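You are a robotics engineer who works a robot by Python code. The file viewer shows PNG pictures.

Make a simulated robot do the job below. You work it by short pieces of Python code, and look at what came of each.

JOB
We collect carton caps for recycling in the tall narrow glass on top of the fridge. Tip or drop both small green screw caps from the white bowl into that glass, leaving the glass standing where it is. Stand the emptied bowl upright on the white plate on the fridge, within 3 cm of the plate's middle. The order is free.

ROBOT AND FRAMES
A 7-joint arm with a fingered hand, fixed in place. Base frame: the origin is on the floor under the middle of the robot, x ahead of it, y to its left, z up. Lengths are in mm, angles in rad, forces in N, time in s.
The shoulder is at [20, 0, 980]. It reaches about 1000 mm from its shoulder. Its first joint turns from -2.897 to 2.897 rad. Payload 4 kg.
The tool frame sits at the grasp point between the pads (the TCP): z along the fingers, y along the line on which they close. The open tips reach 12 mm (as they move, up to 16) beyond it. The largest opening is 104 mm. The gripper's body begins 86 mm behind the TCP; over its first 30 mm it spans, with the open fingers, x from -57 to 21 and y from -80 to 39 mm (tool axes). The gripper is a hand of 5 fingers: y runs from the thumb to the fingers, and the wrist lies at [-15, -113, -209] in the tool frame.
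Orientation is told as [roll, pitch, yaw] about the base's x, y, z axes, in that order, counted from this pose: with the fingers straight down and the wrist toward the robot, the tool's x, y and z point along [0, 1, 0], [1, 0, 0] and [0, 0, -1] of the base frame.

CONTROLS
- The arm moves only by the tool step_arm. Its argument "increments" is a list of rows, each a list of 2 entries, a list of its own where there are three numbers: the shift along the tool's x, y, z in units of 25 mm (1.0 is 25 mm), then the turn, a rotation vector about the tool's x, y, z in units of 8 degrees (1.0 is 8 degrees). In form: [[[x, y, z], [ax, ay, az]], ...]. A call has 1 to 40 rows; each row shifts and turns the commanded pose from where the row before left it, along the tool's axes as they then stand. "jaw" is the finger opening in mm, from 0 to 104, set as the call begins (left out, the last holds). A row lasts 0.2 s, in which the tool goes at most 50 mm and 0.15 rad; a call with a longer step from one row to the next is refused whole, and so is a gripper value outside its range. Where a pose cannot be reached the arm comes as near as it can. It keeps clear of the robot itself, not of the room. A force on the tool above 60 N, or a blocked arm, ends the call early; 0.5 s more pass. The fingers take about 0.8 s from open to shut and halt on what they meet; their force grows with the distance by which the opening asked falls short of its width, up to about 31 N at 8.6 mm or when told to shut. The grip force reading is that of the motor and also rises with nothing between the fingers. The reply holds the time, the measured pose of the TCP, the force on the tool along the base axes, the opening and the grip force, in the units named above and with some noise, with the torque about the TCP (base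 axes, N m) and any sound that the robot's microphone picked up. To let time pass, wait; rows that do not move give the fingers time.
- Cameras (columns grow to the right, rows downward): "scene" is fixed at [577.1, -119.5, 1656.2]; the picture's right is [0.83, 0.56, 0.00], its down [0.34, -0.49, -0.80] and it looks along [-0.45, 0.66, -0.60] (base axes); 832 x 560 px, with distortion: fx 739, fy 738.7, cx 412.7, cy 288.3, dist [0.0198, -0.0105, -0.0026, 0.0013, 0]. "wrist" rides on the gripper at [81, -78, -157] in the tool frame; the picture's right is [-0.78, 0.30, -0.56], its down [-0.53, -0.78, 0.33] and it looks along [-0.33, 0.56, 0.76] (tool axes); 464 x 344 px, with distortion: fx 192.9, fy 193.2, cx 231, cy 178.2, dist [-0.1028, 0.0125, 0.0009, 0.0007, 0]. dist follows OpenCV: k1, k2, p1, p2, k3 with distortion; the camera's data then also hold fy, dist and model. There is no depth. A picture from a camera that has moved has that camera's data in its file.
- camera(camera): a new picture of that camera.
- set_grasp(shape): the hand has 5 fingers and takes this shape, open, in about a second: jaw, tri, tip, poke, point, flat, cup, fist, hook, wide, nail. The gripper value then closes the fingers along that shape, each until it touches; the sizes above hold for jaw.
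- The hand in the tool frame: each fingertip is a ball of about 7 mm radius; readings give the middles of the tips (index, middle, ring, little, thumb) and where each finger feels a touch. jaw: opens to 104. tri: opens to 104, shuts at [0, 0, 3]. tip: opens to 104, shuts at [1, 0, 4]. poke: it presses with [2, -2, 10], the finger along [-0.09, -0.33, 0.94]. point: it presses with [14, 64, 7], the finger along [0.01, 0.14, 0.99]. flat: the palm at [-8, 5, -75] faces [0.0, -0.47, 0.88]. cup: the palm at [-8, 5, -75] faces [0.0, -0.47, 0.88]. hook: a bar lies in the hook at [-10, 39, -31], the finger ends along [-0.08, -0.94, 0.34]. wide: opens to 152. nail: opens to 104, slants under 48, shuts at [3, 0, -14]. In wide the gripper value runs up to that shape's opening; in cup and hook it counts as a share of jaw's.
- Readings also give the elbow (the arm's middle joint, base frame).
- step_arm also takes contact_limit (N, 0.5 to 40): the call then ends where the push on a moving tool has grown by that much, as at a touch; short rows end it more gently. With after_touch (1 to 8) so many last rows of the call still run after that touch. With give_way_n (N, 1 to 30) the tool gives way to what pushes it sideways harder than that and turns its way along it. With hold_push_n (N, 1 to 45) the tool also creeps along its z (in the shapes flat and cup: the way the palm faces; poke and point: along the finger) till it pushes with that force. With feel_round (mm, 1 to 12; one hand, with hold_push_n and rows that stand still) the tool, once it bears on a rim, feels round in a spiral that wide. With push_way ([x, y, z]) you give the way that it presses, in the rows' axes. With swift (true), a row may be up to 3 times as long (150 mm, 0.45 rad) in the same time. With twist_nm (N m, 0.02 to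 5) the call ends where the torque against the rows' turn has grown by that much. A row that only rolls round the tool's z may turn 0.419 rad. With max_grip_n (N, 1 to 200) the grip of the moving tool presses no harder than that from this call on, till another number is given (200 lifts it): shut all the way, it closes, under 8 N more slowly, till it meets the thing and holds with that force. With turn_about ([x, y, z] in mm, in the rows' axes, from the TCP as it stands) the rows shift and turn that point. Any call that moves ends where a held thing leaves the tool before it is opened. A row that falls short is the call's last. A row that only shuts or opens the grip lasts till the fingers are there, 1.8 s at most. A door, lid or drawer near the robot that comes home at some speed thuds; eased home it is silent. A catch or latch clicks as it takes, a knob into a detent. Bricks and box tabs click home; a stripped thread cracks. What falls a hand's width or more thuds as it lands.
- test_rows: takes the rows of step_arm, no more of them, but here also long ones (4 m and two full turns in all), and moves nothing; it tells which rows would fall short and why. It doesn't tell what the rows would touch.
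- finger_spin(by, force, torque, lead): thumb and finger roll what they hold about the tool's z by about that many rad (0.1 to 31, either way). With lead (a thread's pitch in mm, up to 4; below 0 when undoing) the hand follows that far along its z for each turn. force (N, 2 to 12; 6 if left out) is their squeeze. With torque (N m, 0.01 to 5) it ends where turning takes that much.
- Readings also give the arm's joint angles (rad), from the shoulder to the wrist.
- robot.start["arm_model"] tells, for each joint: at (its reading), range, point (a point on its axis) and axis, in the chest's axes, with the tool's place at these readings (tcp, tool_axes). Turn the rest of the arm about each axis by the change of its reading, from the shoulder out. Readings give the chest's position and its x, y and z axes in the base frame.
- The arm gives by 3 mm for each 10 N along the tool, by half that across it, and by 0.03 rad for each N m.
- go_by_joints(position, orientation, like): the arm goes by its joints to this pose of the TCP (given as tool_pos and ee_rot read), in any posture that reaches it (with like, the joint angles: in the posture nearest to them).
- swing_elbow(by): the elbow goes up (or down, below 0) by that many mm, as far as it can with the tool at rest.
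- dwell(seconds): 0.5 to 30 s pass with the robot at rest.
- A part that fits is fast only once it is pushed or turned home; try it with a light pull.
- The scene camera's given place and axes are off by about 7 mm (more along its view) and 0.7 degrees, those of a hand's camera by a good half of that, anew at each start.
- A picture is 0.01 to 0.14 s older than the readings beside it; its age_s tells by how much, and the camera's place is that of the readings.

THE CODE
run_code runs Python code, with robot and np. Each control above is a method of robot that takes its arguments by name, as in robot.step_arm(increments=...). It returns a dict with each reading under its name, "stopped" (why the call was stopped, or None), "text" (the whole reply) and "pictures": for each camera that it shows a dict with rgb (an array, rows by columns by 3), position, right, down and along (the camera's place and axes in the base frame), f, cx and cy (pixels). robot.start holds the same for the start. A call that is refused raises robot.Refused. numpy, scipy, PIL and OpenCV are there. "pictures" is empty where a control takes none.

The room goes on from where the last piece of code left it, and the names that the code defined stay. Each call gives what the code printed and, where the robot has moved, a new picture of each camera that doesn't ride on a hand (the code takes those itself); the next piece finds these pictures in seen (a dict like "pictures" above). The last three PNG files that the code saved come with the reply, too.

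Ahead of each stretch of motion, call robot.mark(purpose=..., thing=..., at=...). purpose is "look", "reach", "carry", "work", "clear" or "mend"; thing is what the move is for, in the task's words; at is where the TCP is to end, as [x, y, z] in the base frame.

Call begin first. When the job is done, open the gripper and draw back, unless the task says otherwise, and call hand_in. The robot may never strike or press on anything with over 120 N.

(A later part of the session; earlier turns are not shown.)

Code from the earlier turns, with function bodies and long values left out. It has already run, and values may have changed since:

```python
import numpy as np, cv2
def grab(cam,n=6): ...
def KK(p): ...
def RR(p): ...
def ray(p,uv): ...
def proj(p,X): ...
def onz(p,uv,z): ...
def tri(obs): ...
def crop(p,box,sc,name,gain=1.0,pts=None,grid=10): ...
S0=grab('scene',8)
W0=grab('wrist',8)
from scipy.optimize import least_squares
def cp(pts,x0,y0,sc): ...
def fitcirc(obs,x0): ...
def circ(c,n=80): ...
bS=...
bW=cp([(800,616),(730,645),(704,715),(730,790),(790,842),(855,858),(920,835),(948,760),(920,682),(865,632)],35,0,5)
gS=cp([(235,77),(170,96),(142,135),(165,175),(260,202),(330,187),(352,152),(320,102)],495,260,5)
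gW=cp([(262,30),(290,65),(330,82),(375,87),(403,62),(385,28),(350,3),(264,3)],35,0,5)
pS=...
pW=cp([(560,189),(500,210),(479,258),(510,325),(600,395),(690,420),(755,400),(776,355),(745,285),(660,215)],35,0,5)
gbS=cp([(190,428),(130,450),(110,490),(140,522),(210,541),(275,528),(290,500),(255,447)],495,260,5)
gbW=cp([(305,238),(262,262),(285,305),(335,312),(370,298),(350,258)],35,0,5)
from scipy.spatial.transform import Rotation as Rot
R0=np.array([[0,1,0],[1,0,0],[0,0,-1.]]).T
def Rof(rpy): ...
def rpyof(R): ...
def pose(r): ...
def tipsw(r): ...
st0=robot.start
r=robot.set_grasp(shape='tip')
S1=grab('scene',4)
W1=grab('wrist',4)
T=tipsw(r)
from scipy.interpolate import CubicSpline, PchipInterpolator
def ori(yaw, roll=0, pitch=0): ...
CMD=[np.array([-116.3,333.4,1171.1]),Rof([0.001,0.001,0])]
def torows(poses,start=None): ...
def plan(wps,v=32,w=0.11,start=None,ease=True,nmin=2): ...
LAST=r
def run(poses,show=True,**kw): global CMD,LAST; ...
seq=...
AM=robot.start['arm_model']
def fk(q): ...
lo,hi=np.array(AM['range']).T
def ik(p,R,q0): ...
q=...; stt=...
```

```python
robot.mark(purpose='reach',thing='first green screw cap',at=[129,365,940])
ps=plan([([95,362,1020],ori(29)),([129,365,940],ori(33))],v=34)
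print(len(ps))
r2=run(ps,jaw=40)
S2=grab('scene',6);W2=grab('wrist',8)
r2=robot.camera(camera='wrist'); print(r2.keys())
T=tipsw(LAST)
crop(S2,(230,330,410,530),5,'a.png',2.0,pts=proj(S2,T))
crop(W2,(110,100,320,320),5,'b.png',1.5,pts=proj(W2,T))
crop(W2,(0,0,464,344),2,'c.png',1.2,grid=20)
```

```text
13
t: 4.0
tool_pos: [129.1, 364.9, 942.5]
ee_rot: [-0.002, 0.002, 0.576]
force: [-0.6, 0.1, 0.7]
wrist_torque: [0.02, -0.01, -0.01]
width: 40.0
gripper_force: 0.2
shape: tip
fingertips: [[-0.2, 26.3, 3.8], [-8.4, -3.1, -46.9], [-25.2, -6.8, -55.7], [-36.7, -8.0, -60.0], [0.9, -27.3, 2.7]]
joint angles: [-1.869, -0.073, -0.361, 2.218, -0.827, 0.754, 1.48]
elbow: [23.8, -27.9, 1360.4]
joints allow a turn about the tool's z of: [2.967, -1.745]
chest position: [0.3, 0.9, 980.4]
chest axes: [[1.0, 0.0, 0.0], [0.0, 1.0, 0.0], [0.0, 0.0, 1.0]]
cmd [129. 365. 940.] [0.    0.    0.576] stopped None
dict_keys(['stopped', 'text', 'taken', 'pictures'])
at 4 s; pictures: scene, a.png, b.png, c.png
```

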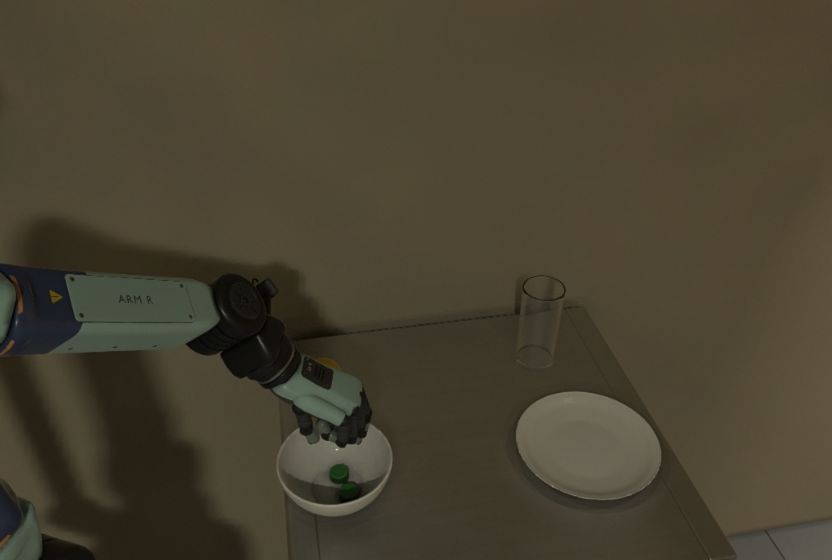

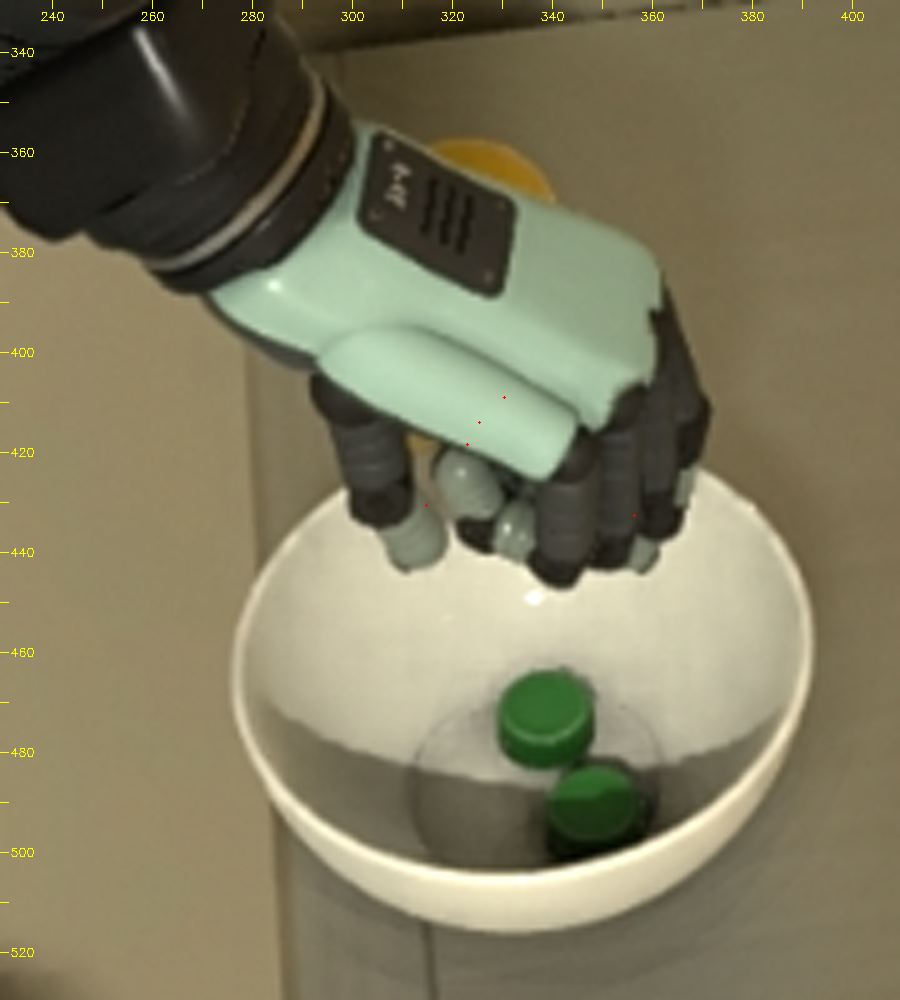

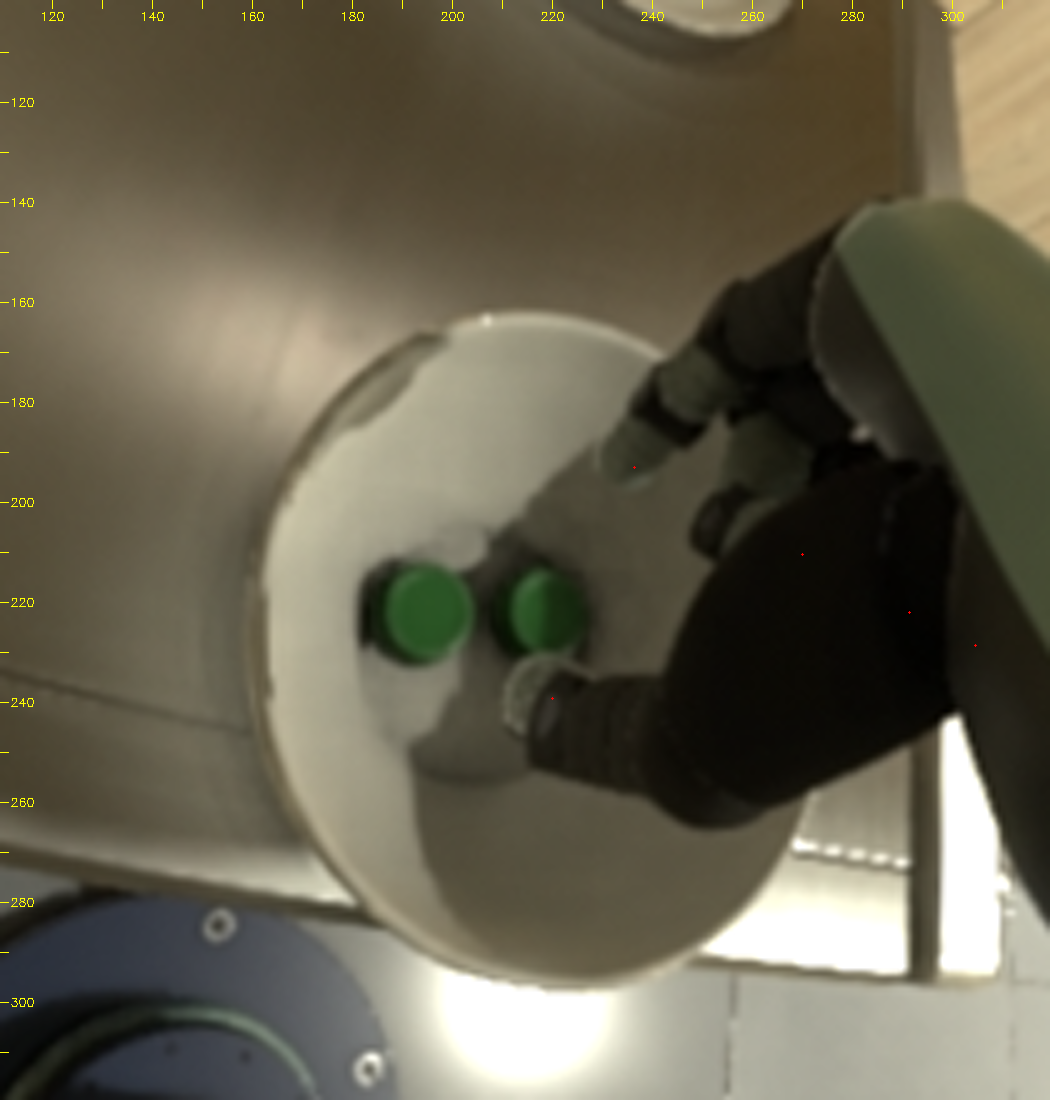

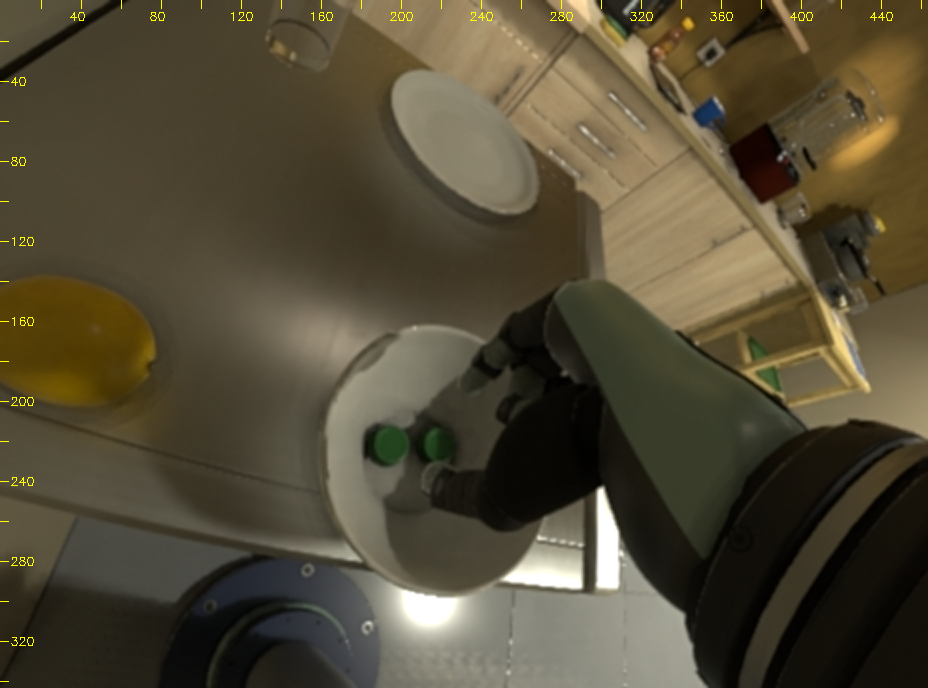

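```python
print(W2['position'], pose(LAST)[0]+pose(LAST)[1]@np.array([81,-78,-157]))
from scipy.ndimage import map_coordinates, gaussian_filter
def adj(p,d,kind):
    q=dict(p); M=RR(p).T
    U,_,Vt=np.linalg.svd(M); M=U@Vt
    q['position']=p['position']+M@d[:3]; M2=M@Rot.from_rotvec(d[3:]).as_matrix()
    q['right'],q['down'],q['along']=M2.T; return q
bW2=cp([(530,316),(440,336),(350,392),(290,478),(258,600),(262,720),(300,835),(370,918),(470,975),(570,987),(680,965),(760,898),(800,820),(640,345)],110,100,5)
pW2=cp([(425,70),(398,78),(391,103),(410,152),(460,198),(507,214),(533,205),(538,180),(520,135),(470,87)],0,0,2)
gbW2=cp([(290,19),(270,28),(272,48),(297,66),(322,68),(331,52),(318,30)],0,0,2)
views={'S':(S0,'s'),'W0':(W0,'w'),'W2':(W2,'w')}
points={'c1':[('S',(338.5,470.4)),('W0',(186.9,153.1)),('W2',(195.1,221.5))],
        'c2':[('S',(348.2,490.3)),('W0',(195.7,149.1)),('W2',(219.1,221.5))],
        'lem':[('S',(325.3,391.8)),('W0',(139.3,156.7)),('W2',(75.5,182))],
        'k1':[('S',(275.5,341)),('W0',(61,205))],'k2':[('S',(584,307)),('W0',(44.5,19))],
        'k3':[('S',(737,556)),('W0',(197.5,50)),('W2',(287.7,96))]}
circles={'bowl':([('S',bS),('W0',bW),('W2',bW2)],[140,348,914,73]),'glass':([('S',gS),('W0',gW)],[242,731,995,32]),
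         'gb':([('S',gbS),('W0',gbW),('W2',gbW2)],[242,731,856,29]),'plate':([('S',pS),('W0',pW),('W2',pW2)],[386,602,866,100])}
T0=tipsw(st0); T2=tipsw(LAST); 
T2=T2+ (W2['position']-(pose(LAST)[0]+pose(LAST)[1]@np.array([81,-78,-157])))*[0,0,1]
p0_,R0_=pose(st0)
known=[('S',T0[2],(166,263.5),1.2),('S',T0[3],(151,254.3),1.2),('S',p0_+R0_@np.array([0.9,57.5,2.8]),(183.5,253),1.2),
       ('S',T2[4],(312.5,437),1.5),('S',T2[0],(357,438.5),1.5),('S',T2[3],(322,423.5),1.5),
       ('W2',T2[0],(235.1,191.5),1.2),('W2',T2[4],(217.5,238.9),1.2),('W0',T0[2],(262,180),1.5),('W0',T0[1],(249.7,174),1.5)]
def bundle(verbose=True):
    pn=list(points);cn=list(circles);wn=[k for k in views if views[k][1]=='w']
    x0=np.r_[np.zeros(12),np.concatenate([tri([(views[v][0],uv) for v,uv in points[k]])[0] for k in pn]),np.concatenate([circles[k][1] for k in cn]),np.zeros(6*len(wn))]
    def un(x):
        e=x[len(x)-6*len(wn):].reshape(-1,6)
        V={k:adj(p,x[:6] if t=='s' else x[6:12]+e[wn.index(k)],t) for k,(p,t) in views.items()}
        P={k:x[12+3*i:15+3*i] for i,k in enumerate(pn)};o=12+3*len(pn)
        C={k:x[o+4*i:o+4*i+4] for i,k in enumerate(cn)}
        return V,P,C,e
    def f(x):
        V,P,C,e=un(x); r=list(x[:3]/[4,4,7])+list(x[3:6]/0.008)+list(x[6:9]/2.5)+list(x[9:12]/0.005)+list((e/[.5,.5,.5,.0015,.0015,.0015]).ravel())
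        for k in pn:
            for v,uv in points[k]: r+=list((proj(V[v],P[k])[0]-uv)/(1.2 if k[0]=='k' else 0.5))
        for k in cn:
            c=C[k]
            for v,uv in circles[k][0]:
                Q=onz(V[v],uv,c[2]); d=Q[:,:2]-c[:2]; n=d/np.linalg.norm(d,axis=1)[:,None]
                A=np.c_[c[:2]+n*c[3],np.full(len(n),c[2])]; a=proj(V[v],A); t=proj(V[v],A+np.c_[-n[:,1],n[:,0],0*n[:,0]])-a; t/=np.linalg.norm(t,axis=1)[:,None]
                dd=uv-a; r+=list((dd[:,0]*t[:,1]-dd[:,1]*t[:,0])/0.7)
        for v,X,uv,sg in known: r+=list((proj(V[v],X)[0]-uv)/sg)
        r+=list((C['glass'][:2]-C['gb'][:2])/0.5)+[(P['c1'][2]-P['c2'][2])/0.7,(P['k1'][2]-P['k2'][2])/1,(P['k1'][2]-P['k3'][2])/1]
        return np.array(r)
    o=least_squares(f,x0,x_scale='jac',loss='soft_l1'); V,P,C,e=un(o.x)
    sd=np.sqrt(np.diag(np.linalg.inv(o.jac.T@o.jac)))
    if verbose:
        print('rms',np.sqrt(np.mean(o.fun**2)),'cam',o.x[:12].round(4))
        for i,k in enumerate(pn): print(k,P[k].round(1),sd[12+3*i:15+3*i].round(1))
        for i,k in enumerate(cn): print(k,C[k].round(1),sd[12+3*len(pn)+4*i:][:4].round(1))
    return V,P,C,o.x[:6],o.x[6:12]
V,P,C,dS,dW=bundle()
for v,X,uv,sg in known: print(v,(proj(V[v],X)[0]-uv).round(1))
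pts=np.vstack([circ(C['bowl'])]+[circ([*P[k],12],30) for k in('c1','c2')]+[circ([*C['bowl'][:2],P['c1'][2]-12,33],50)])
crop(W2,(150,150,290,310),7,'a.png',1.6,pts=proj(V['W2'],pts))
crop(S0,(265,400,405,530),7,'b.png',1.6,pts=proj(V['S'],pts))
```

```text
[  18.3  391.1 1099.4] [  19.65913636  390.78007748 1099.49337233]
rms 0.8840691699344346 cam [-1.3366e+00 -1.4299e+00  2.4353e+00  5.0000e-03  1.2000e-03 -2.2000e-03
  2.2109e+00  1.9131e+00  3.7160e-01  8.0000e-04 -4.3000e-03 -1.6000e-03]
c1 [126.1 368.6 868.2] [1.  0.9 1.5]
c2 [157.2 350.6 868.1] [1.2 1.  1.5]
lem [ 27.8 462.1 885.2] [1.  1.2 1.8]
k1 [-143.1  534.3  848. ] [2.3 2.5 3.1]
k2 [243.7 914.7 847.8] [2.9 4.2 3.2]
k3 [603.1 553.7 847.8] [2.8 3.2 3.1]
bowl [136.2 350.8 917.6  73.6] [0.9 0.8 1.2 0.4]
glass [236.5 733.2 998.7  31.4] [1.7 2.1 1.8 0.5]
gb [236.5 733.1 859.4  29.1] [1.7 2.1 2.4 0.5]
plate [381.2 605.7 868.5  99.7] [1.8 1.8 2.  0.5]
S [-1.2  0.2]
S [-0.9  0.3]
S [0.3 0.3]
S [ 1.9 -1.2]
S [-1.  -0.7]
S [0.6 0.2]
W2 [ 0. -0.]
W2 [ 0.7 -1.3]
W0 [-0.1  1.6]
W0 [-0.5  0.5]
at 4 s; pictures: a.png, b.png
```

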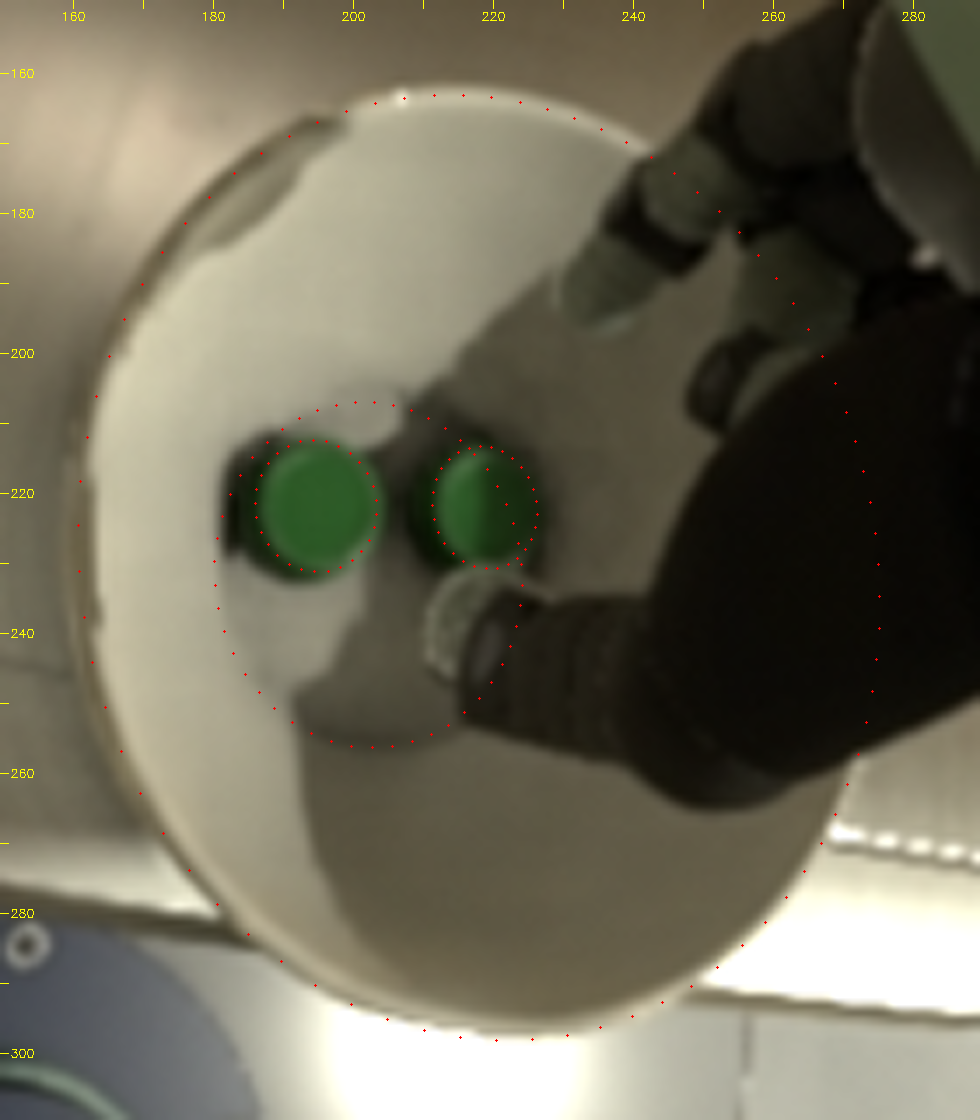

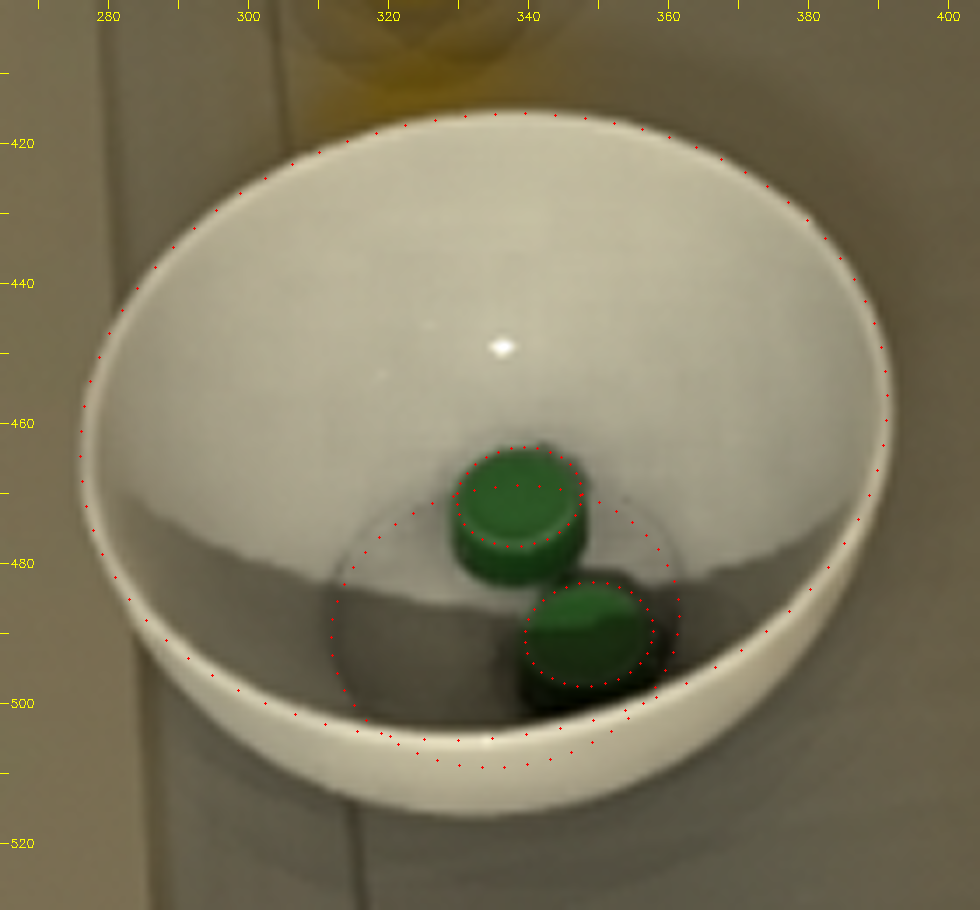

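```python
robot.mark(purpose='reach',thing='first green screw cap',at=[126,368.6,868])
ps=plan([([126.2,368.6,905],ori(31)),([126.1,368.6,879],ori(31))],v=20)
r3=run(ps,jaw=36)
S3=grab('scene',4);W3=grab('wrist',6)
T=tipsw(LAST); print(T)
pts=np.vstack([T]+[circ([*P[k],12.5],30) for k in('c1','c2')])
crop(W3,(160,140,300,290),7,'a.png',2.0,pts=proj(adj(W3,dW,'w'),pts))
crop(S3,(265,400,405,530),7,'b.png',1.8,pts=proj(adj(S3,dS,'s'),pts))
```

```text
t: 5.7
tool_pos: [125.5, 369.5, 880.6]
ee_rot: [-0.001, 0.001, 0.539]
force: [0.1, 0.0, -0.1]
wrist_torque: [-0.02, 0.01, -0.01]
width: 33.1
gripper_force: 0.0
shape: tip
fingertips: [[-0.2, 25.3, 3.7], [-9.0, -3.7, -46.9], [-25.2, -6.8, -55.7], [-35.5, -8.1, -62.0], [-0.7, -26.1, 3.7]]
joint angles: [-1.847, 0.084, -0.344, 2.281, -0.96, 0.614, 1.73]
elbow: [10.2, 32.0, 1358.3]
joints allow a turn about the tool's z of: [3.142, -0.524]
chest position: [0.3, 0.9, 980.4]
chest axes: [[1.0, 0.0, 0.0], [0.0, 1.0, 0.0], [0.0, 0.0, 1.0]]
cmd [126.1 368.6 879. ] [0.    0.    0.541] stopped None
[[147.314395   382.30920873 876.8749037 ]
 [126.96026427 359.94120259 927.51265309]
 [132.61792547 344.45892327 936.33194428]
 [136.79117993 334.96062173 942.64353798]
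 [103.45842561 355.49762066 876.9268037 ]]
at 6 s; pictures: scene, a.png, b.png
```

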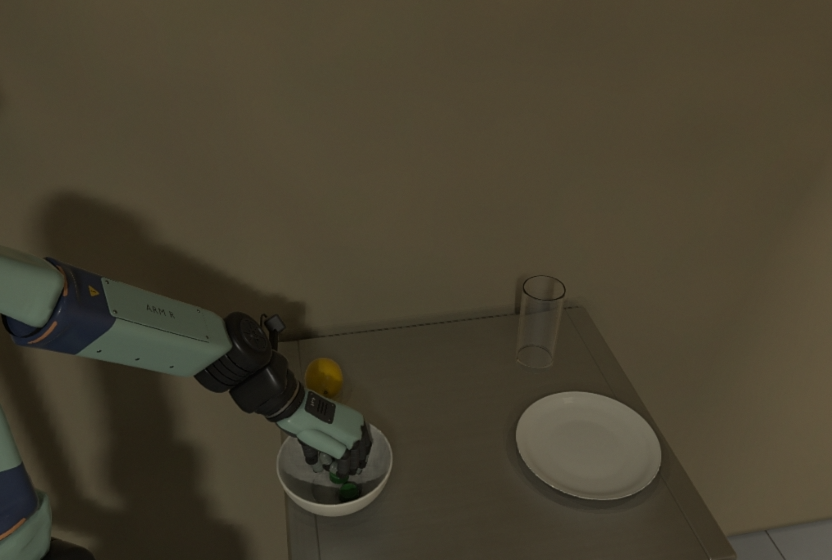

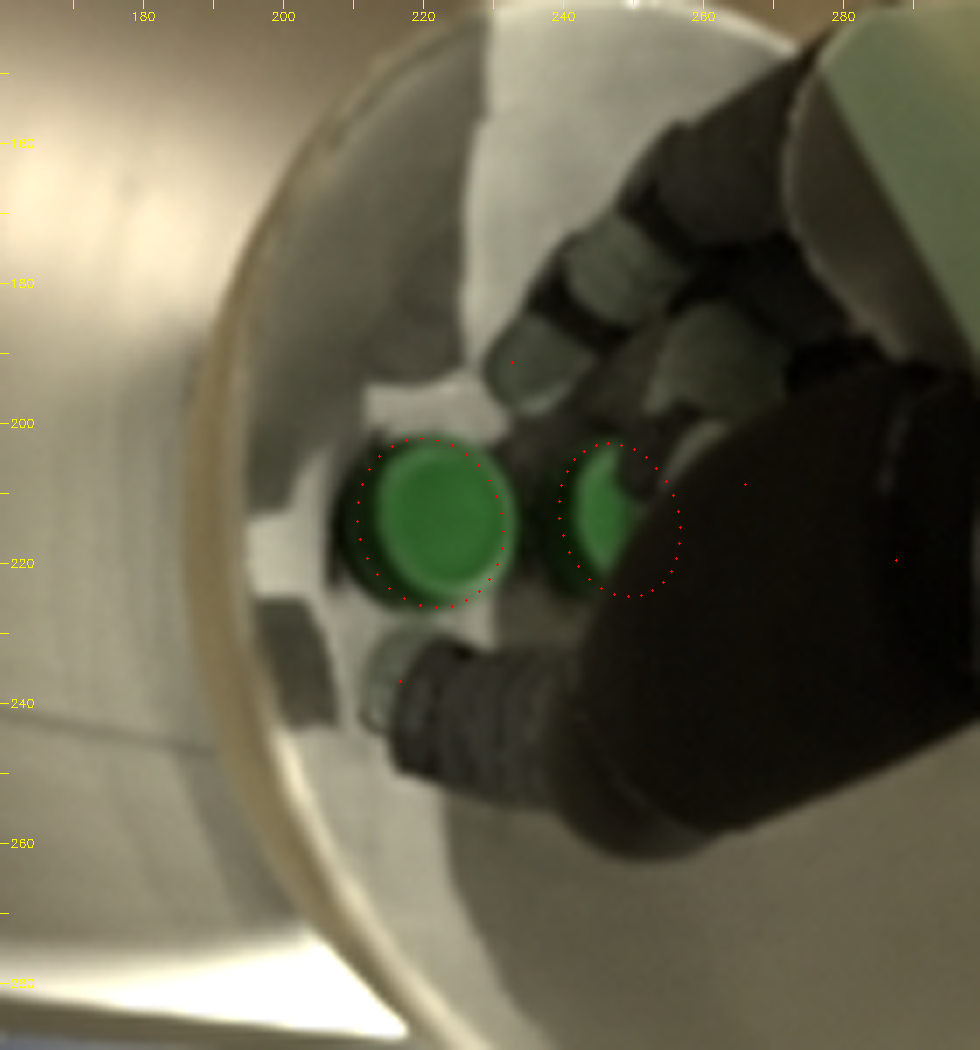

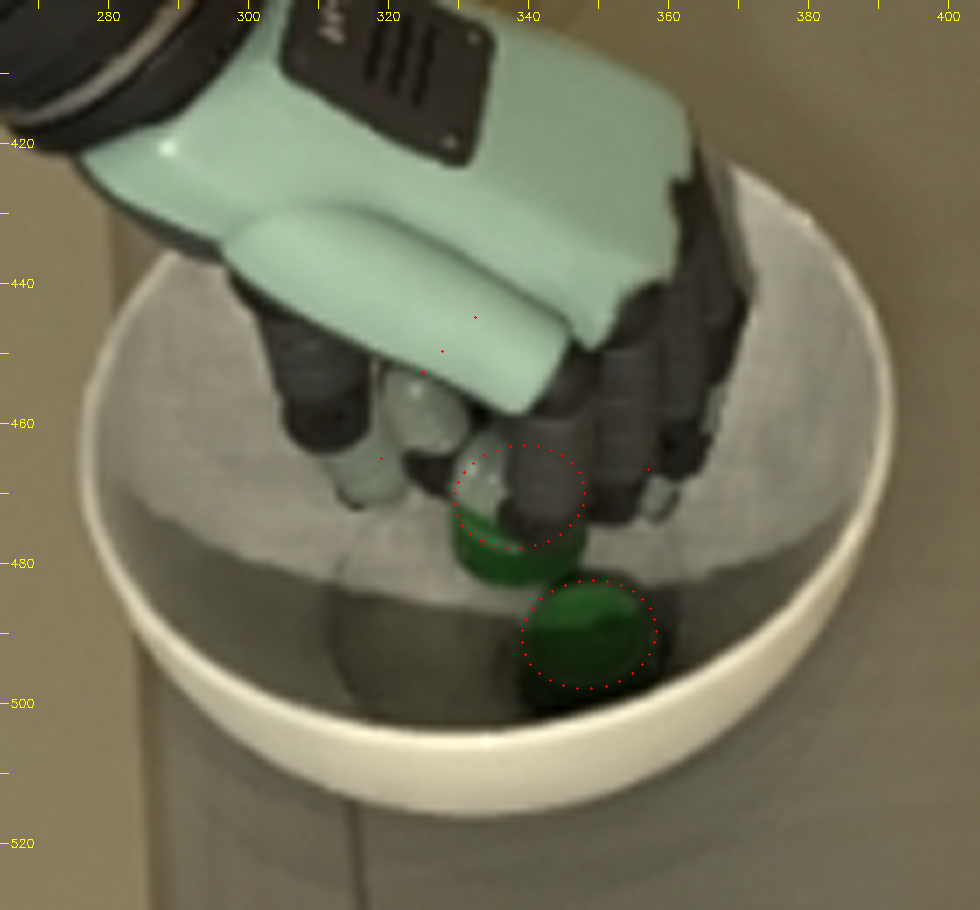

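```python
print(W3['position'], pose(LAST)[0]+pose(LAST)[1]@np.array([81,-78,-157]))
views['W3']=(W3,'w')
points['c1'].append(('W3',(223.1,213.2)))
T3=tipsw(LAST)
known+= [('W3',T3[0],(234.2,192),1.2),('W3',T3[4],(217.3,236.8),1.2),('S',T3[4],(317,466),1.5)]
crop(W3,(170,120,340,330),5,'c.png',1.8)
V,P,C,dS,dW=bundle()
for k in('c1','c2'):
    for v,uv in points[k]: print(k,v,(proj(V[v],P[k])[0]-uv).round(1))
for v,X,uv,sg in known: print(v,(proj(V[v],X)[0]-uv).round(1))
pts=np.vstack([T3,circ(C['bowl'])]+[circ([*P[k],12],30) for k in('c1','c2')])
crop(W3,(170,120,340,330),5,'c.png',1.8,pts=proj(V['W3'],pts))
```

```text
[  18.4  397.8 1036.5] [  17.03727452  399.1955966  1037.59684304]
rms 0.8724714091225384 cam [-1.4456e+00 -1.2875e+00  2.9927e+00  5.5000e-03  1.4000e-03 -3.2000e-03
  1.6908e+00  1.9680e+00  3.3760e-01  1.9000e-03 -3.5000e-03 -1.2000e-03]
c1 [126.6 368.9 868.9] [0.9 0.7 1.2]
c2 [157.4 351.  868.7] [1.1 0.9 1.3]
lem [ 28.1 462.2 885.7] [0.9 1.1 1.7]
k1 [-142.5  534.2  849. ] [2.2 2.4 2.9]
k2 [243.7 914.4 848.9] [2.8 4.  3. ]
k3 [602.9 553.9 848.9] [2.7 3.1 2.9]
bowl [136.4 351.2 918.   73.5] [0.8 0.7 1.  0.4]
glass [236.5 733.2 999.4  31.4] [1.6 2.  1.7 0.5]
gb [236.5 733.1 860.3  29. ] [1.6 2.  2.2 0.5]
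plate [381.1 605.8 869.5  99.6] [1.7 1.7 1.9 0.5]
c1 S [0.4 0. ]
c1 W0 [ 0.4 -0.2]
c1 W2 [0.1 0.1]
c1 W3 [-0.3  0.2]
c2 S [ 0.4 -0.3]
c2 W0 [ 1.1 -0. ]
c2 W2 [-0.1  0.4]
S [-1.4  0.2]
S [-1.1  0.3]
S [0.2 0.3]
S [ 1.6 -1. ]
S [-1.2 -0.4]
S [0.3 0.4]
W2 [-0.1  0.3]
W2 [ 0.6 -1. ]
W0 [0.1 1.7]
W0 [-0.3  0.7]
W3 [-0.7 -0.7]
W3 [0.3 0. ]
S [ 1.7 -0.7]
at 6 s; pictures: c.png
```

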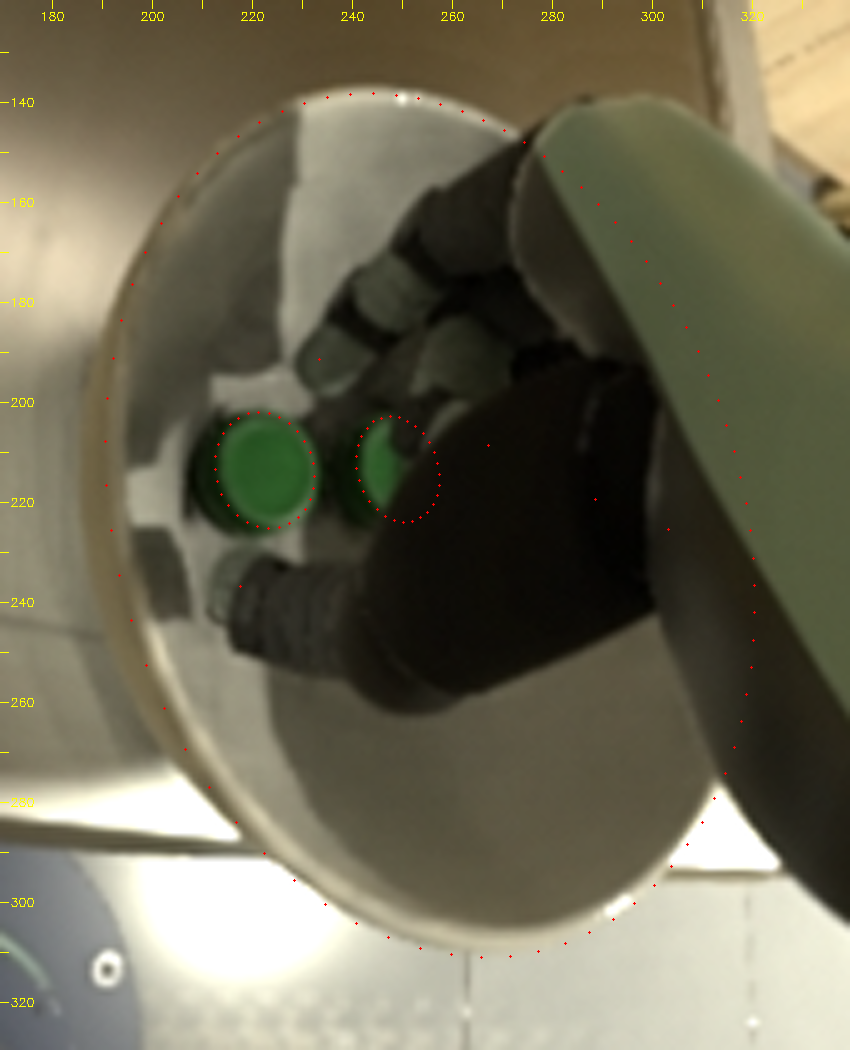

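```python
p0_,R0_=pose(st0)
Mc=R0_.T@RR(W0).T; tc=R0_.T@(W0['position']-p0_); print(tc,Mc.T.round(3))
def tcp_from(W):
    R=RR(W).T@np.linalg.inv(Mc); U,_,Vt=np.linalg.svd(R);R=U@Vt
    return W['position']-R@tc,R
for W in (W0,W1,W2,W3,grab('wrist',2)):
    a,b=tcp_from(W); print(a.round(1),rpyof(b).round(4))
for i in range(4): print(robot.camera(camera='wrist')['pictures']['wrist']['position'])
```

```text
[  82.5572808   -78.05736102 -157.23954267] [[-0.775  0.296 -0.559]
 [-0.536 -0.775  0.333]
 [-0.334  0.558  0.76 ]]
[-116.3  333.4 1171.1] [ 0.001  0.001 -0.   ]
[-116.4  333.5 1171.1] [ 0.0008  0.0009 -0.0003]
[128.1 364.2 941.7] [0.0019 0.0032 0.575 ]
[127.3 366.7 879. ] [0.0007 0.0024 0.5373]
[127.3 366.7 879. ] [0.0007 0.0024 0.5373]
[  18.4  397.8 1036.5]
[  18.4  397.8 1036.5]
[  18.4  397.8 1036.5]
[  18.4  397.8 1036.5]
at 6 s; pictures: none, as the robot has not moved
```

```python
def tipsW(W,ft):
    a,b=tcp_from(W); return a+np.array(ft)@b.T
T2=tipsW(W2,[[-0.2, 26.3, 3.8], [-8.4, -3.1, -46.9], [-25.2, -6.8, -55.7], [-36.7, -8.0, -60.0], [0.9, -27.3, 2.7]])
T3=tipsW(W3,r3['fingertips'])
known=known[:3]+[('S',T2[4],(312.5,437),1.5),('S',T2[0],(357,438.5),1.5),('S',T2[3],(322,423.5),1.5),
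       ('W2',T2[0],(235.1,191.5),1.2),('W2',T2[4],(217.5,238.9),1.2),('W0',T0[2],(262,180),1.5),('W0',T0[1],(249.7,174),1.5),
       ('W3',T3[0],(234.2,192),1.2),('W3',T3[4],(217.3,236.8),1.2),('S',T3[4],(317,466),1.5)]
V,P,C,dS,dW=bundle()
for v,X,uv,sg in known: print(v,(proj(V[v],X)[0]-uv).round(1))
a,b=tcp_from(W3); print('cap in tool',b.T@(P['c1']-a))
```

```text
rms 0.8720060112760101 cam [-1.6031e+00 -1.8021e+00  1.8462e+00  4.0000e-03  1.3000e-03 -1.4000e-03
  1.7576e+00  2.9220e+00  6.7170e-01  1.0000e-03 -2.5000e-03 -1.1000e-03]
c1 [126.6 367.7 868.4] [0.9 0.7 1.3]
c2 [157.2 349.8 868.1] [1.1 0.9 1.4]
lem [ 28.  461.2 885. ] [0.9 1.1 1.8]
k1 [-142.8  533.5  847.8] [2.2 2.4 3. ]
k2 [244.3 913.5 847.7] [2.9 4.  3.1]
k3 [603.5 552.5 847.7] [2.7 3.1 3. ]
bowl [136.2 350.1 917.4  73.5] [0.8 0.7 1.1 0.4]
glass [236.9 732.4 998.2  31.4] [1.7 2.  1.7 0.5]
gb [237.  732.3 858.9  29.1] [1.7 2.  2.3 0.5]
plate [381.6 604.7 868.4  99.7] [1.8 1.7 1.9 0.5]
S [-1.  0.]
S [-0.7  0.2]
S [0.6 0.1]
S [ 1.3 -1.4]
S [-1.6 -0.8]
S [-0.1  0.3]
W2 [-0.8  0.3]
W2 [-0.2 -0.9]
W0 [-0.  1.]
W0 [-0.5 -0.1]
W3 [0.3 0. ]
W3 [1.8 0.3]
S [2.1 1.2]
cap in tool [ 1.23219003 -0.14706968 10.66756791]
at 6 s; pictures: none, as the robot has not moved
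```

```python
robot.mark(purpose='reach',thing='first green screw cap',at=[126.4,368.2,867.5])
ps=plan([([126.3,368.3,867.5],ori(31))],v=4,ease=False)
r=run(ps,contact_limit=4)
a,b=tcp_from(grab('wrist',1)); print(a,'cap in tool',b.T@(P['c1']-a))
if abs(a[2]-867.5)<2.5 and np.abs((b.T@(P['c1']-a))[:2]).max()<3.5:
    r=run([tuple(CMD)],jaw=0,max_grip_n=9)
W4=grab('wrist',4)
crop(W4,(170,150,300,280),7,'a.png',2.0,pts=proj(adj(W4,dW,'w'),np.vstack([tipsW(W4,LAST['fingertips']),circ([*P['c1'],12],30)])))
```

```text
t: 7.0
tool_pos: [126.9, 369.6, 873.3]
ee_rot: [-0.003, -0.001, 0.54]
force: [0.7, -0.1, 1.5]
wrist_torque: [0.0, 0.01, 0.0]
width: 35.2
gripper_force: 0.1
shape: tip
fingertips: [[-0.2, 25.3, 3.7], [-9.0, -3.7, -46.9], [-25.2, -6.8, -55.7], [-35.5, -8.1, -62.0], [0.4, -25.0, 3.2]]
touch: [-, -, -, -, [2.8, -28.8, 12.0]]
joint angles: [-1.841, 0.101, -0.342, 2.286, -0.979, 0.597, 1.754]
elbow: [7.7, 36.8, 1356.8]
joints allow a turn about the tool's z of: [3.142, -0.524]
chest position: [0.3, 0.9, 980.4]
chest axes: [[1.0, 0.0, 0.0], [0.0, 1.0, 0.0], [0.0, 0.0, 1.0]]
stopped in row 3: the force on the tool changed by as much as was asked; the commanded pose now lies on the row's line, as far along as the tool got
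cmd [126.9 369.6 873.3] [-0.003 -0.001  0.54 ] stopped stopped in row 3: the force on the tool changed by as much as was asked; the commanded pose now lies on the row's line, as far along as the tool got
[127.24260361 367.4842981  872.96156767] cap in tool [ 0.54456086 -0.46306737  4.60980817]
at 7 s; pictures: scene, a.png
```

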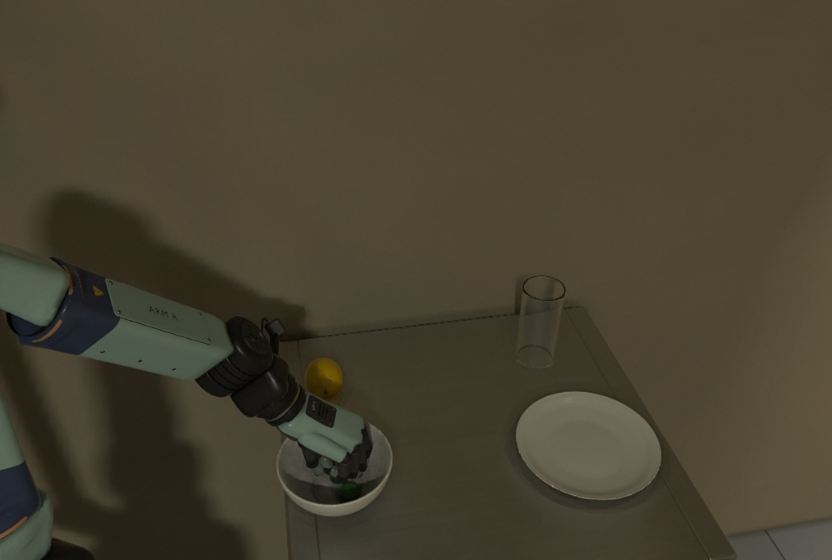

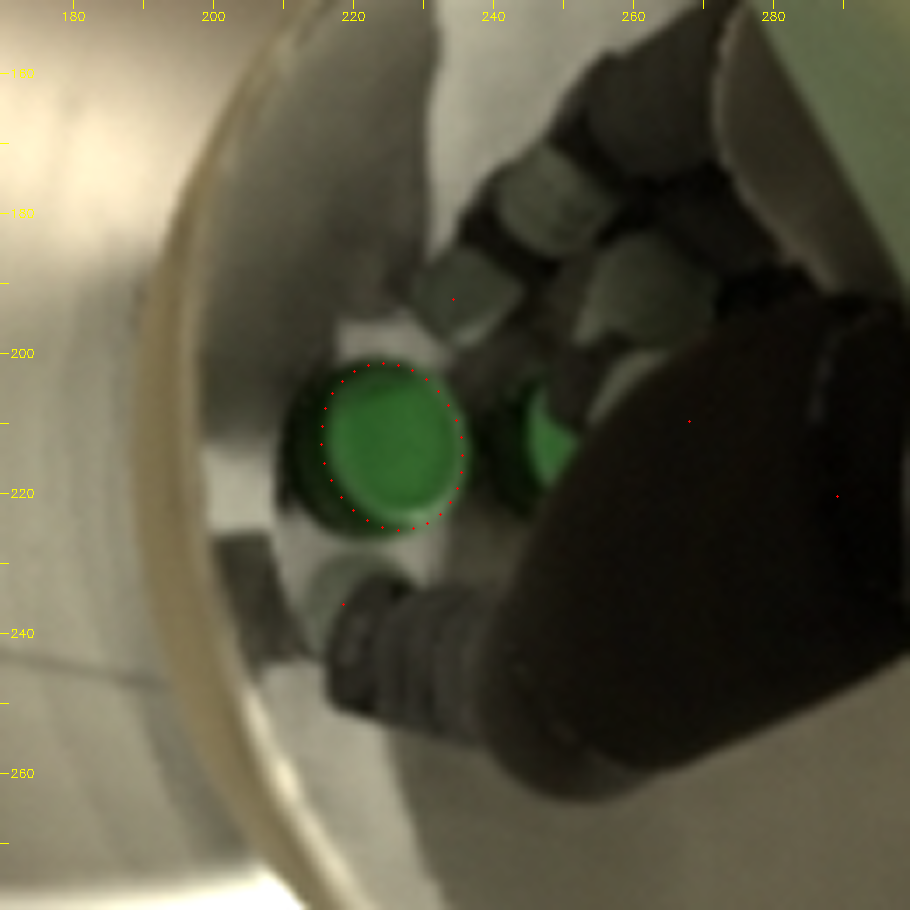

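```python
CMD=[np.array([126.4,368.3,873.2]),ori(31)]
robot.mark(purpose='reach',thing='first green screw cap',at=[126.4,368.3,868.5])
ps=[(np.array([126.4,368.3,z]),ori(31)) for z in (873.2,872,870.3,868.5)]
r=run(ps,jaw=29,contact_limit=4)
W4=grab('wrist',4)
a,b=tcp_from(W4); print(a,'cap in tool',b.T@(P['c1']-a))
crop(W4,(170,150,300,280),7,'a.png',2.0,pts=proj(adj(W4,dW,'w'),np.vstack([tipsW(W4,LAST['fingertips']),circ([*P['c1'],12],30)])))
```

```text
t: 8.3
tool_pos: [126.4, 368.9, 870.3]
ee_rot: [-0.003, 0.001, 0.538]
force: [1.9, -0.4, 3.1]
wrist_torque: [0.03, -0.03, -0.01]
width: 27.2
gripper_force: 0.0
shape: tip
fingertips: [[-0.1, 20.6, 4.0], [-9.0, -3.7, -46.9], [-25.2, -6.8, -55.7], [-35.5, -8.1, -62.0], [-1.1, -21.8, 3.0]]
touch: [[2.9, 24.0, 12.6], -, -, -, [3.1, -25.8, 9.8]]
joint angles: [-1.841, 0.11, -0.342, 2.286, -0.988, 0.59, 1.768]
elbow: [10.2, 41.0, 1360.2]
joints allow a turn about the tool's z of: [3.142, -0.524]
chest position: [0.3, 0.9, 980.4]
chest axes: [[1.0, 0.0, 0.0], [0.0, 1.0, 0.0], [0.0, 0.0, 1.0]]
cmd [126.4 368.3 868.5] [0.    0.    0.541] stopped None
[126.79666194 367.85392817 870.44380671] cap in tool [-4.85538454e-04 -2.80652794e-01  2.09127733e+00]
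at 8 s; pictures: scene, a.png
```

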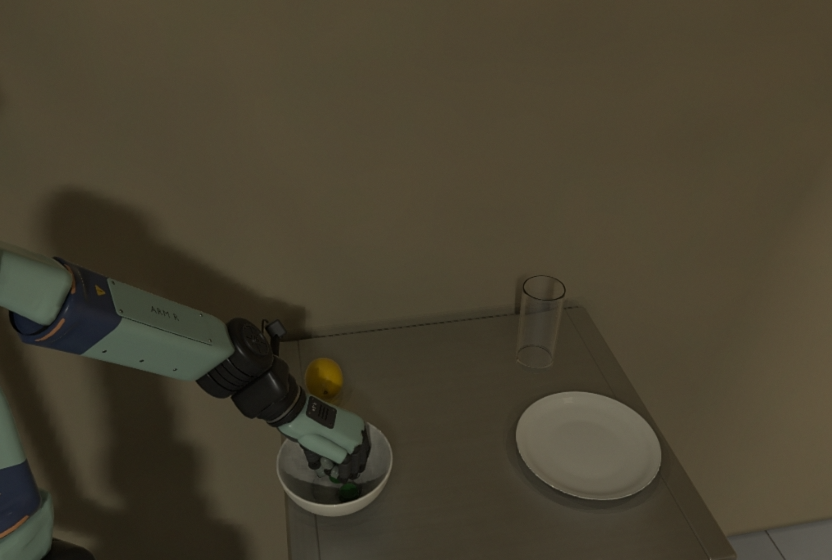

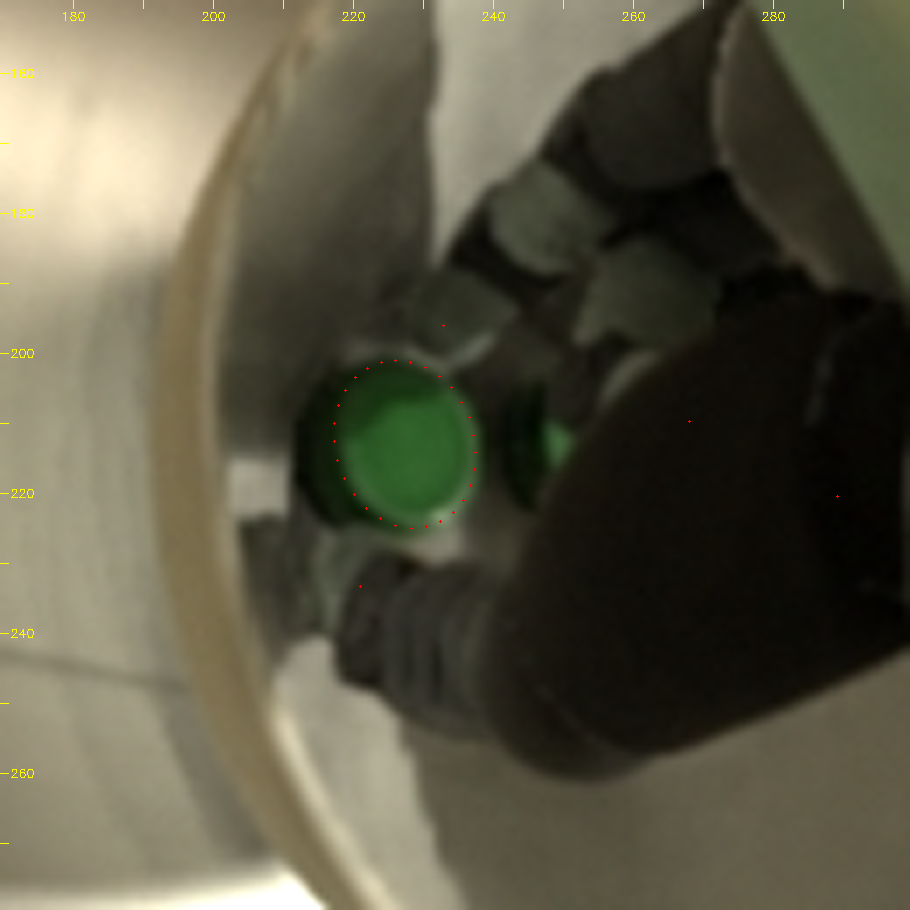

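```python
r=run([tuple(CMD)],jaw=0,max_grip_n=8)
W4=grab('wrist',4)
a,b=tcp_from(W4); print(a,'cap in tool',b.T@(P['c1']-a))
crop(W4,(170,150,300,280),7,'a.png',2.0,pts=proj(adj(W4,dW,'w'),np.vstack([tipsW(W4,LAST['fingertips']),circ([*P['c1'],12],30)])))
```

```text
t: 9.2
tool_pos: [125.9, 369.2, 869.2]
ee_rot: [-0.003, 0.001, 0.538]
force: [1.5, -0.7, 2.0]
mean force: [0.38, 0.33, 2.68]
wrist_torque: [0.06, -0.03, -0.04]
width: 25.5
gripper_force: 5.1
shape: tip
fingertips: [[0.7, 17.5, 3.8], [-8.7, -4.1, -49.6], [-25.6, -7.1, -58.0], [-36.2, -7.8, -64.0], [-0.3, -20.3, 3.4]]
touch: [[2.3, 13.6, 5.1], -, -, -, [0.5, -15.2, 3.0]]
joint angles: [-1.843, 0.112, -0.342, 2.288, -0.993, 0.588, 1.775]
elbow: [9.5, 42.5, 1358.8]
joints allow a turn about the tool's z of: [3.142, -0.524]
chest position: [0.3, 0.9, 980.4]
chest axes: [[1.0, 0.0, 0.0], [0.0, 1.0, 0.0], [0.0, 0.0, 1.0]]
cmd [126.4 368.3 868.5] [0.    0.    0.541] stopped None
[127.42430018 367.42906015 868.59843251] cap in tool [ 0.68387639 -0.60369894  0.24593417]
at 9 s; pictures: scene, a.png
```

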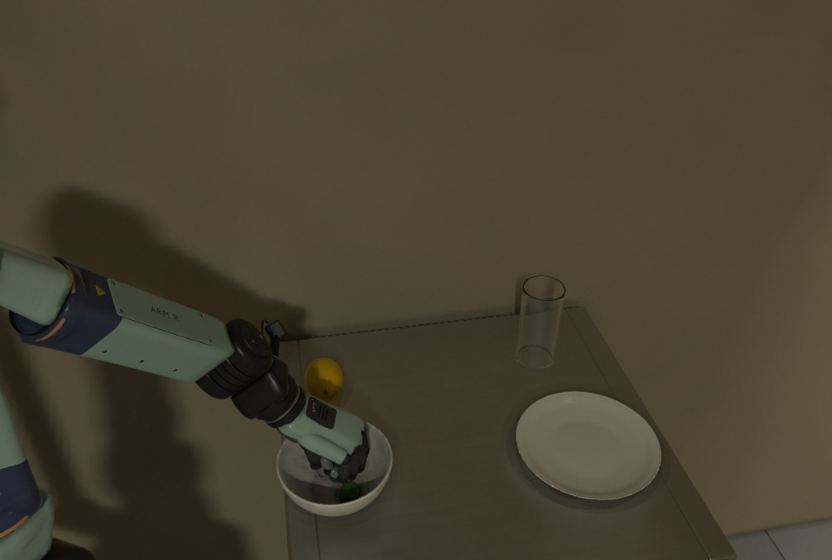

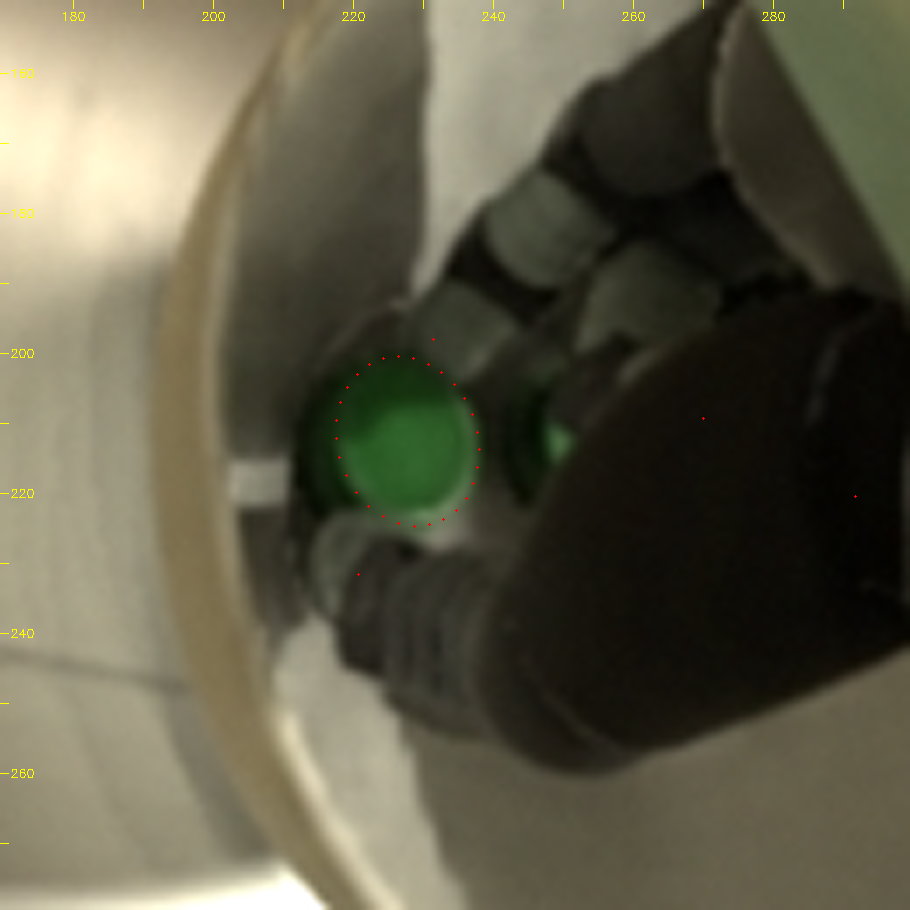

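```python
robot.mark(purpose='carry',thing='first green screw cap',at=[237,732.5,1030])
up=[(np.array([126.4,368.3,z]),ori(31)) for z in (873,883,900)]
ps=up+plan([([132,385,955],ori(33)),([175,530,1040],ori(50)),([225,690,1052],ori(67)),([237,732.5,1032],ori(70))],v=34,start=list(up[-1]),ease=False)
# ease the end
ps=ps[:-1]+[(ps[-2][0]*(1-u)+ps[-1][0]*u,ps[-1][1]) for u in (0.65,0.92,1.0)]
print(len(ps),np.array([p for p,_ in ps]).round())
r=run(ps)
S5=grab('scene',6);W5=grab('wrist',6)
a,b=tcp_from(W5); print(a)
pts=np.vstack([tipsW(W5,LAST['fingertips']),circ(C['glass'],40),circ(C['gb'],40)])
crop(W5,(130,130,300,300),6,'a.png',1.8,pts=proj(adj(W5,dW,'w'),pts))
crop(S5,(470,190,610,380),6,'b.png',1.9,pts=proj(adj(S5,dS,'s'),pts))
```

```text
19 [[ 126.  368.  873.]
 [ 126.  368.  883.]
 [ 126.  368.  900.]
 [ 129.  375.  931.]
 [ 133.  389.  961.]
 [ 140.  410.  984.]
 [ 147.  435. 1003.]
 [ 155.  463. 1018.]
 [ 163.  491. 1030.]
 [ 172.  521. 1039.]
 [ 182.  552. 1043.]
 [ 191.  583. 1046.]
 [ 201.  613. 1049.]
 [ 211.  644. 1051.]
 [ 221.  675. 1052.]
 [ 229.  706. 1048.]
 [ 234.  723. 1038.]
 [ 236.  730. 1033.]
 [ 237.  732. 1032.]]
t: 13.5
tool_pos: [236.9, 735.1, 1031.7]
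ee_rot: [0.002, 0.005, 1.222]
force: [-1.2, -0.3, -0.7]
wrist_torque: [0.0, 0.02, -0.01]
width: 23.5
gripper_force: 3.2
shape: tip
fingertips: [[0.3, 18.9, 3.9], [-8.2, -3.4, -54.9], [-24.8, -5.2, -62.9], [-37.6, -5.8, -67.9], [0.2, -18.0, 2.6]]
touch: [[2.1, 13.4, 3.6], -, -, -, [0.6, -13.4, 2.9]]
joint angles: [-1.309, 0.799, -0.093, 0.782, 0.052, 0.922, 0.026]
elbow: [88.6, 263.4, 1245.6]
joints allow a turn about the tool's z of: [1.047, -0.873]
chest position: [0.3, 0.9, 980.4]
chest axes: [[1.0, 0.0, 0.0], [0.0, 1.0, 0.0], [0.0, 0.0, 1.0]]
cmd [ 237.   732.5 1032. ] [0.    0.    1.222] stopped None
[ 239.07677875  733.73609816 1031.73833364]
at 14 s; pictures: scene, a.png, b.png
```

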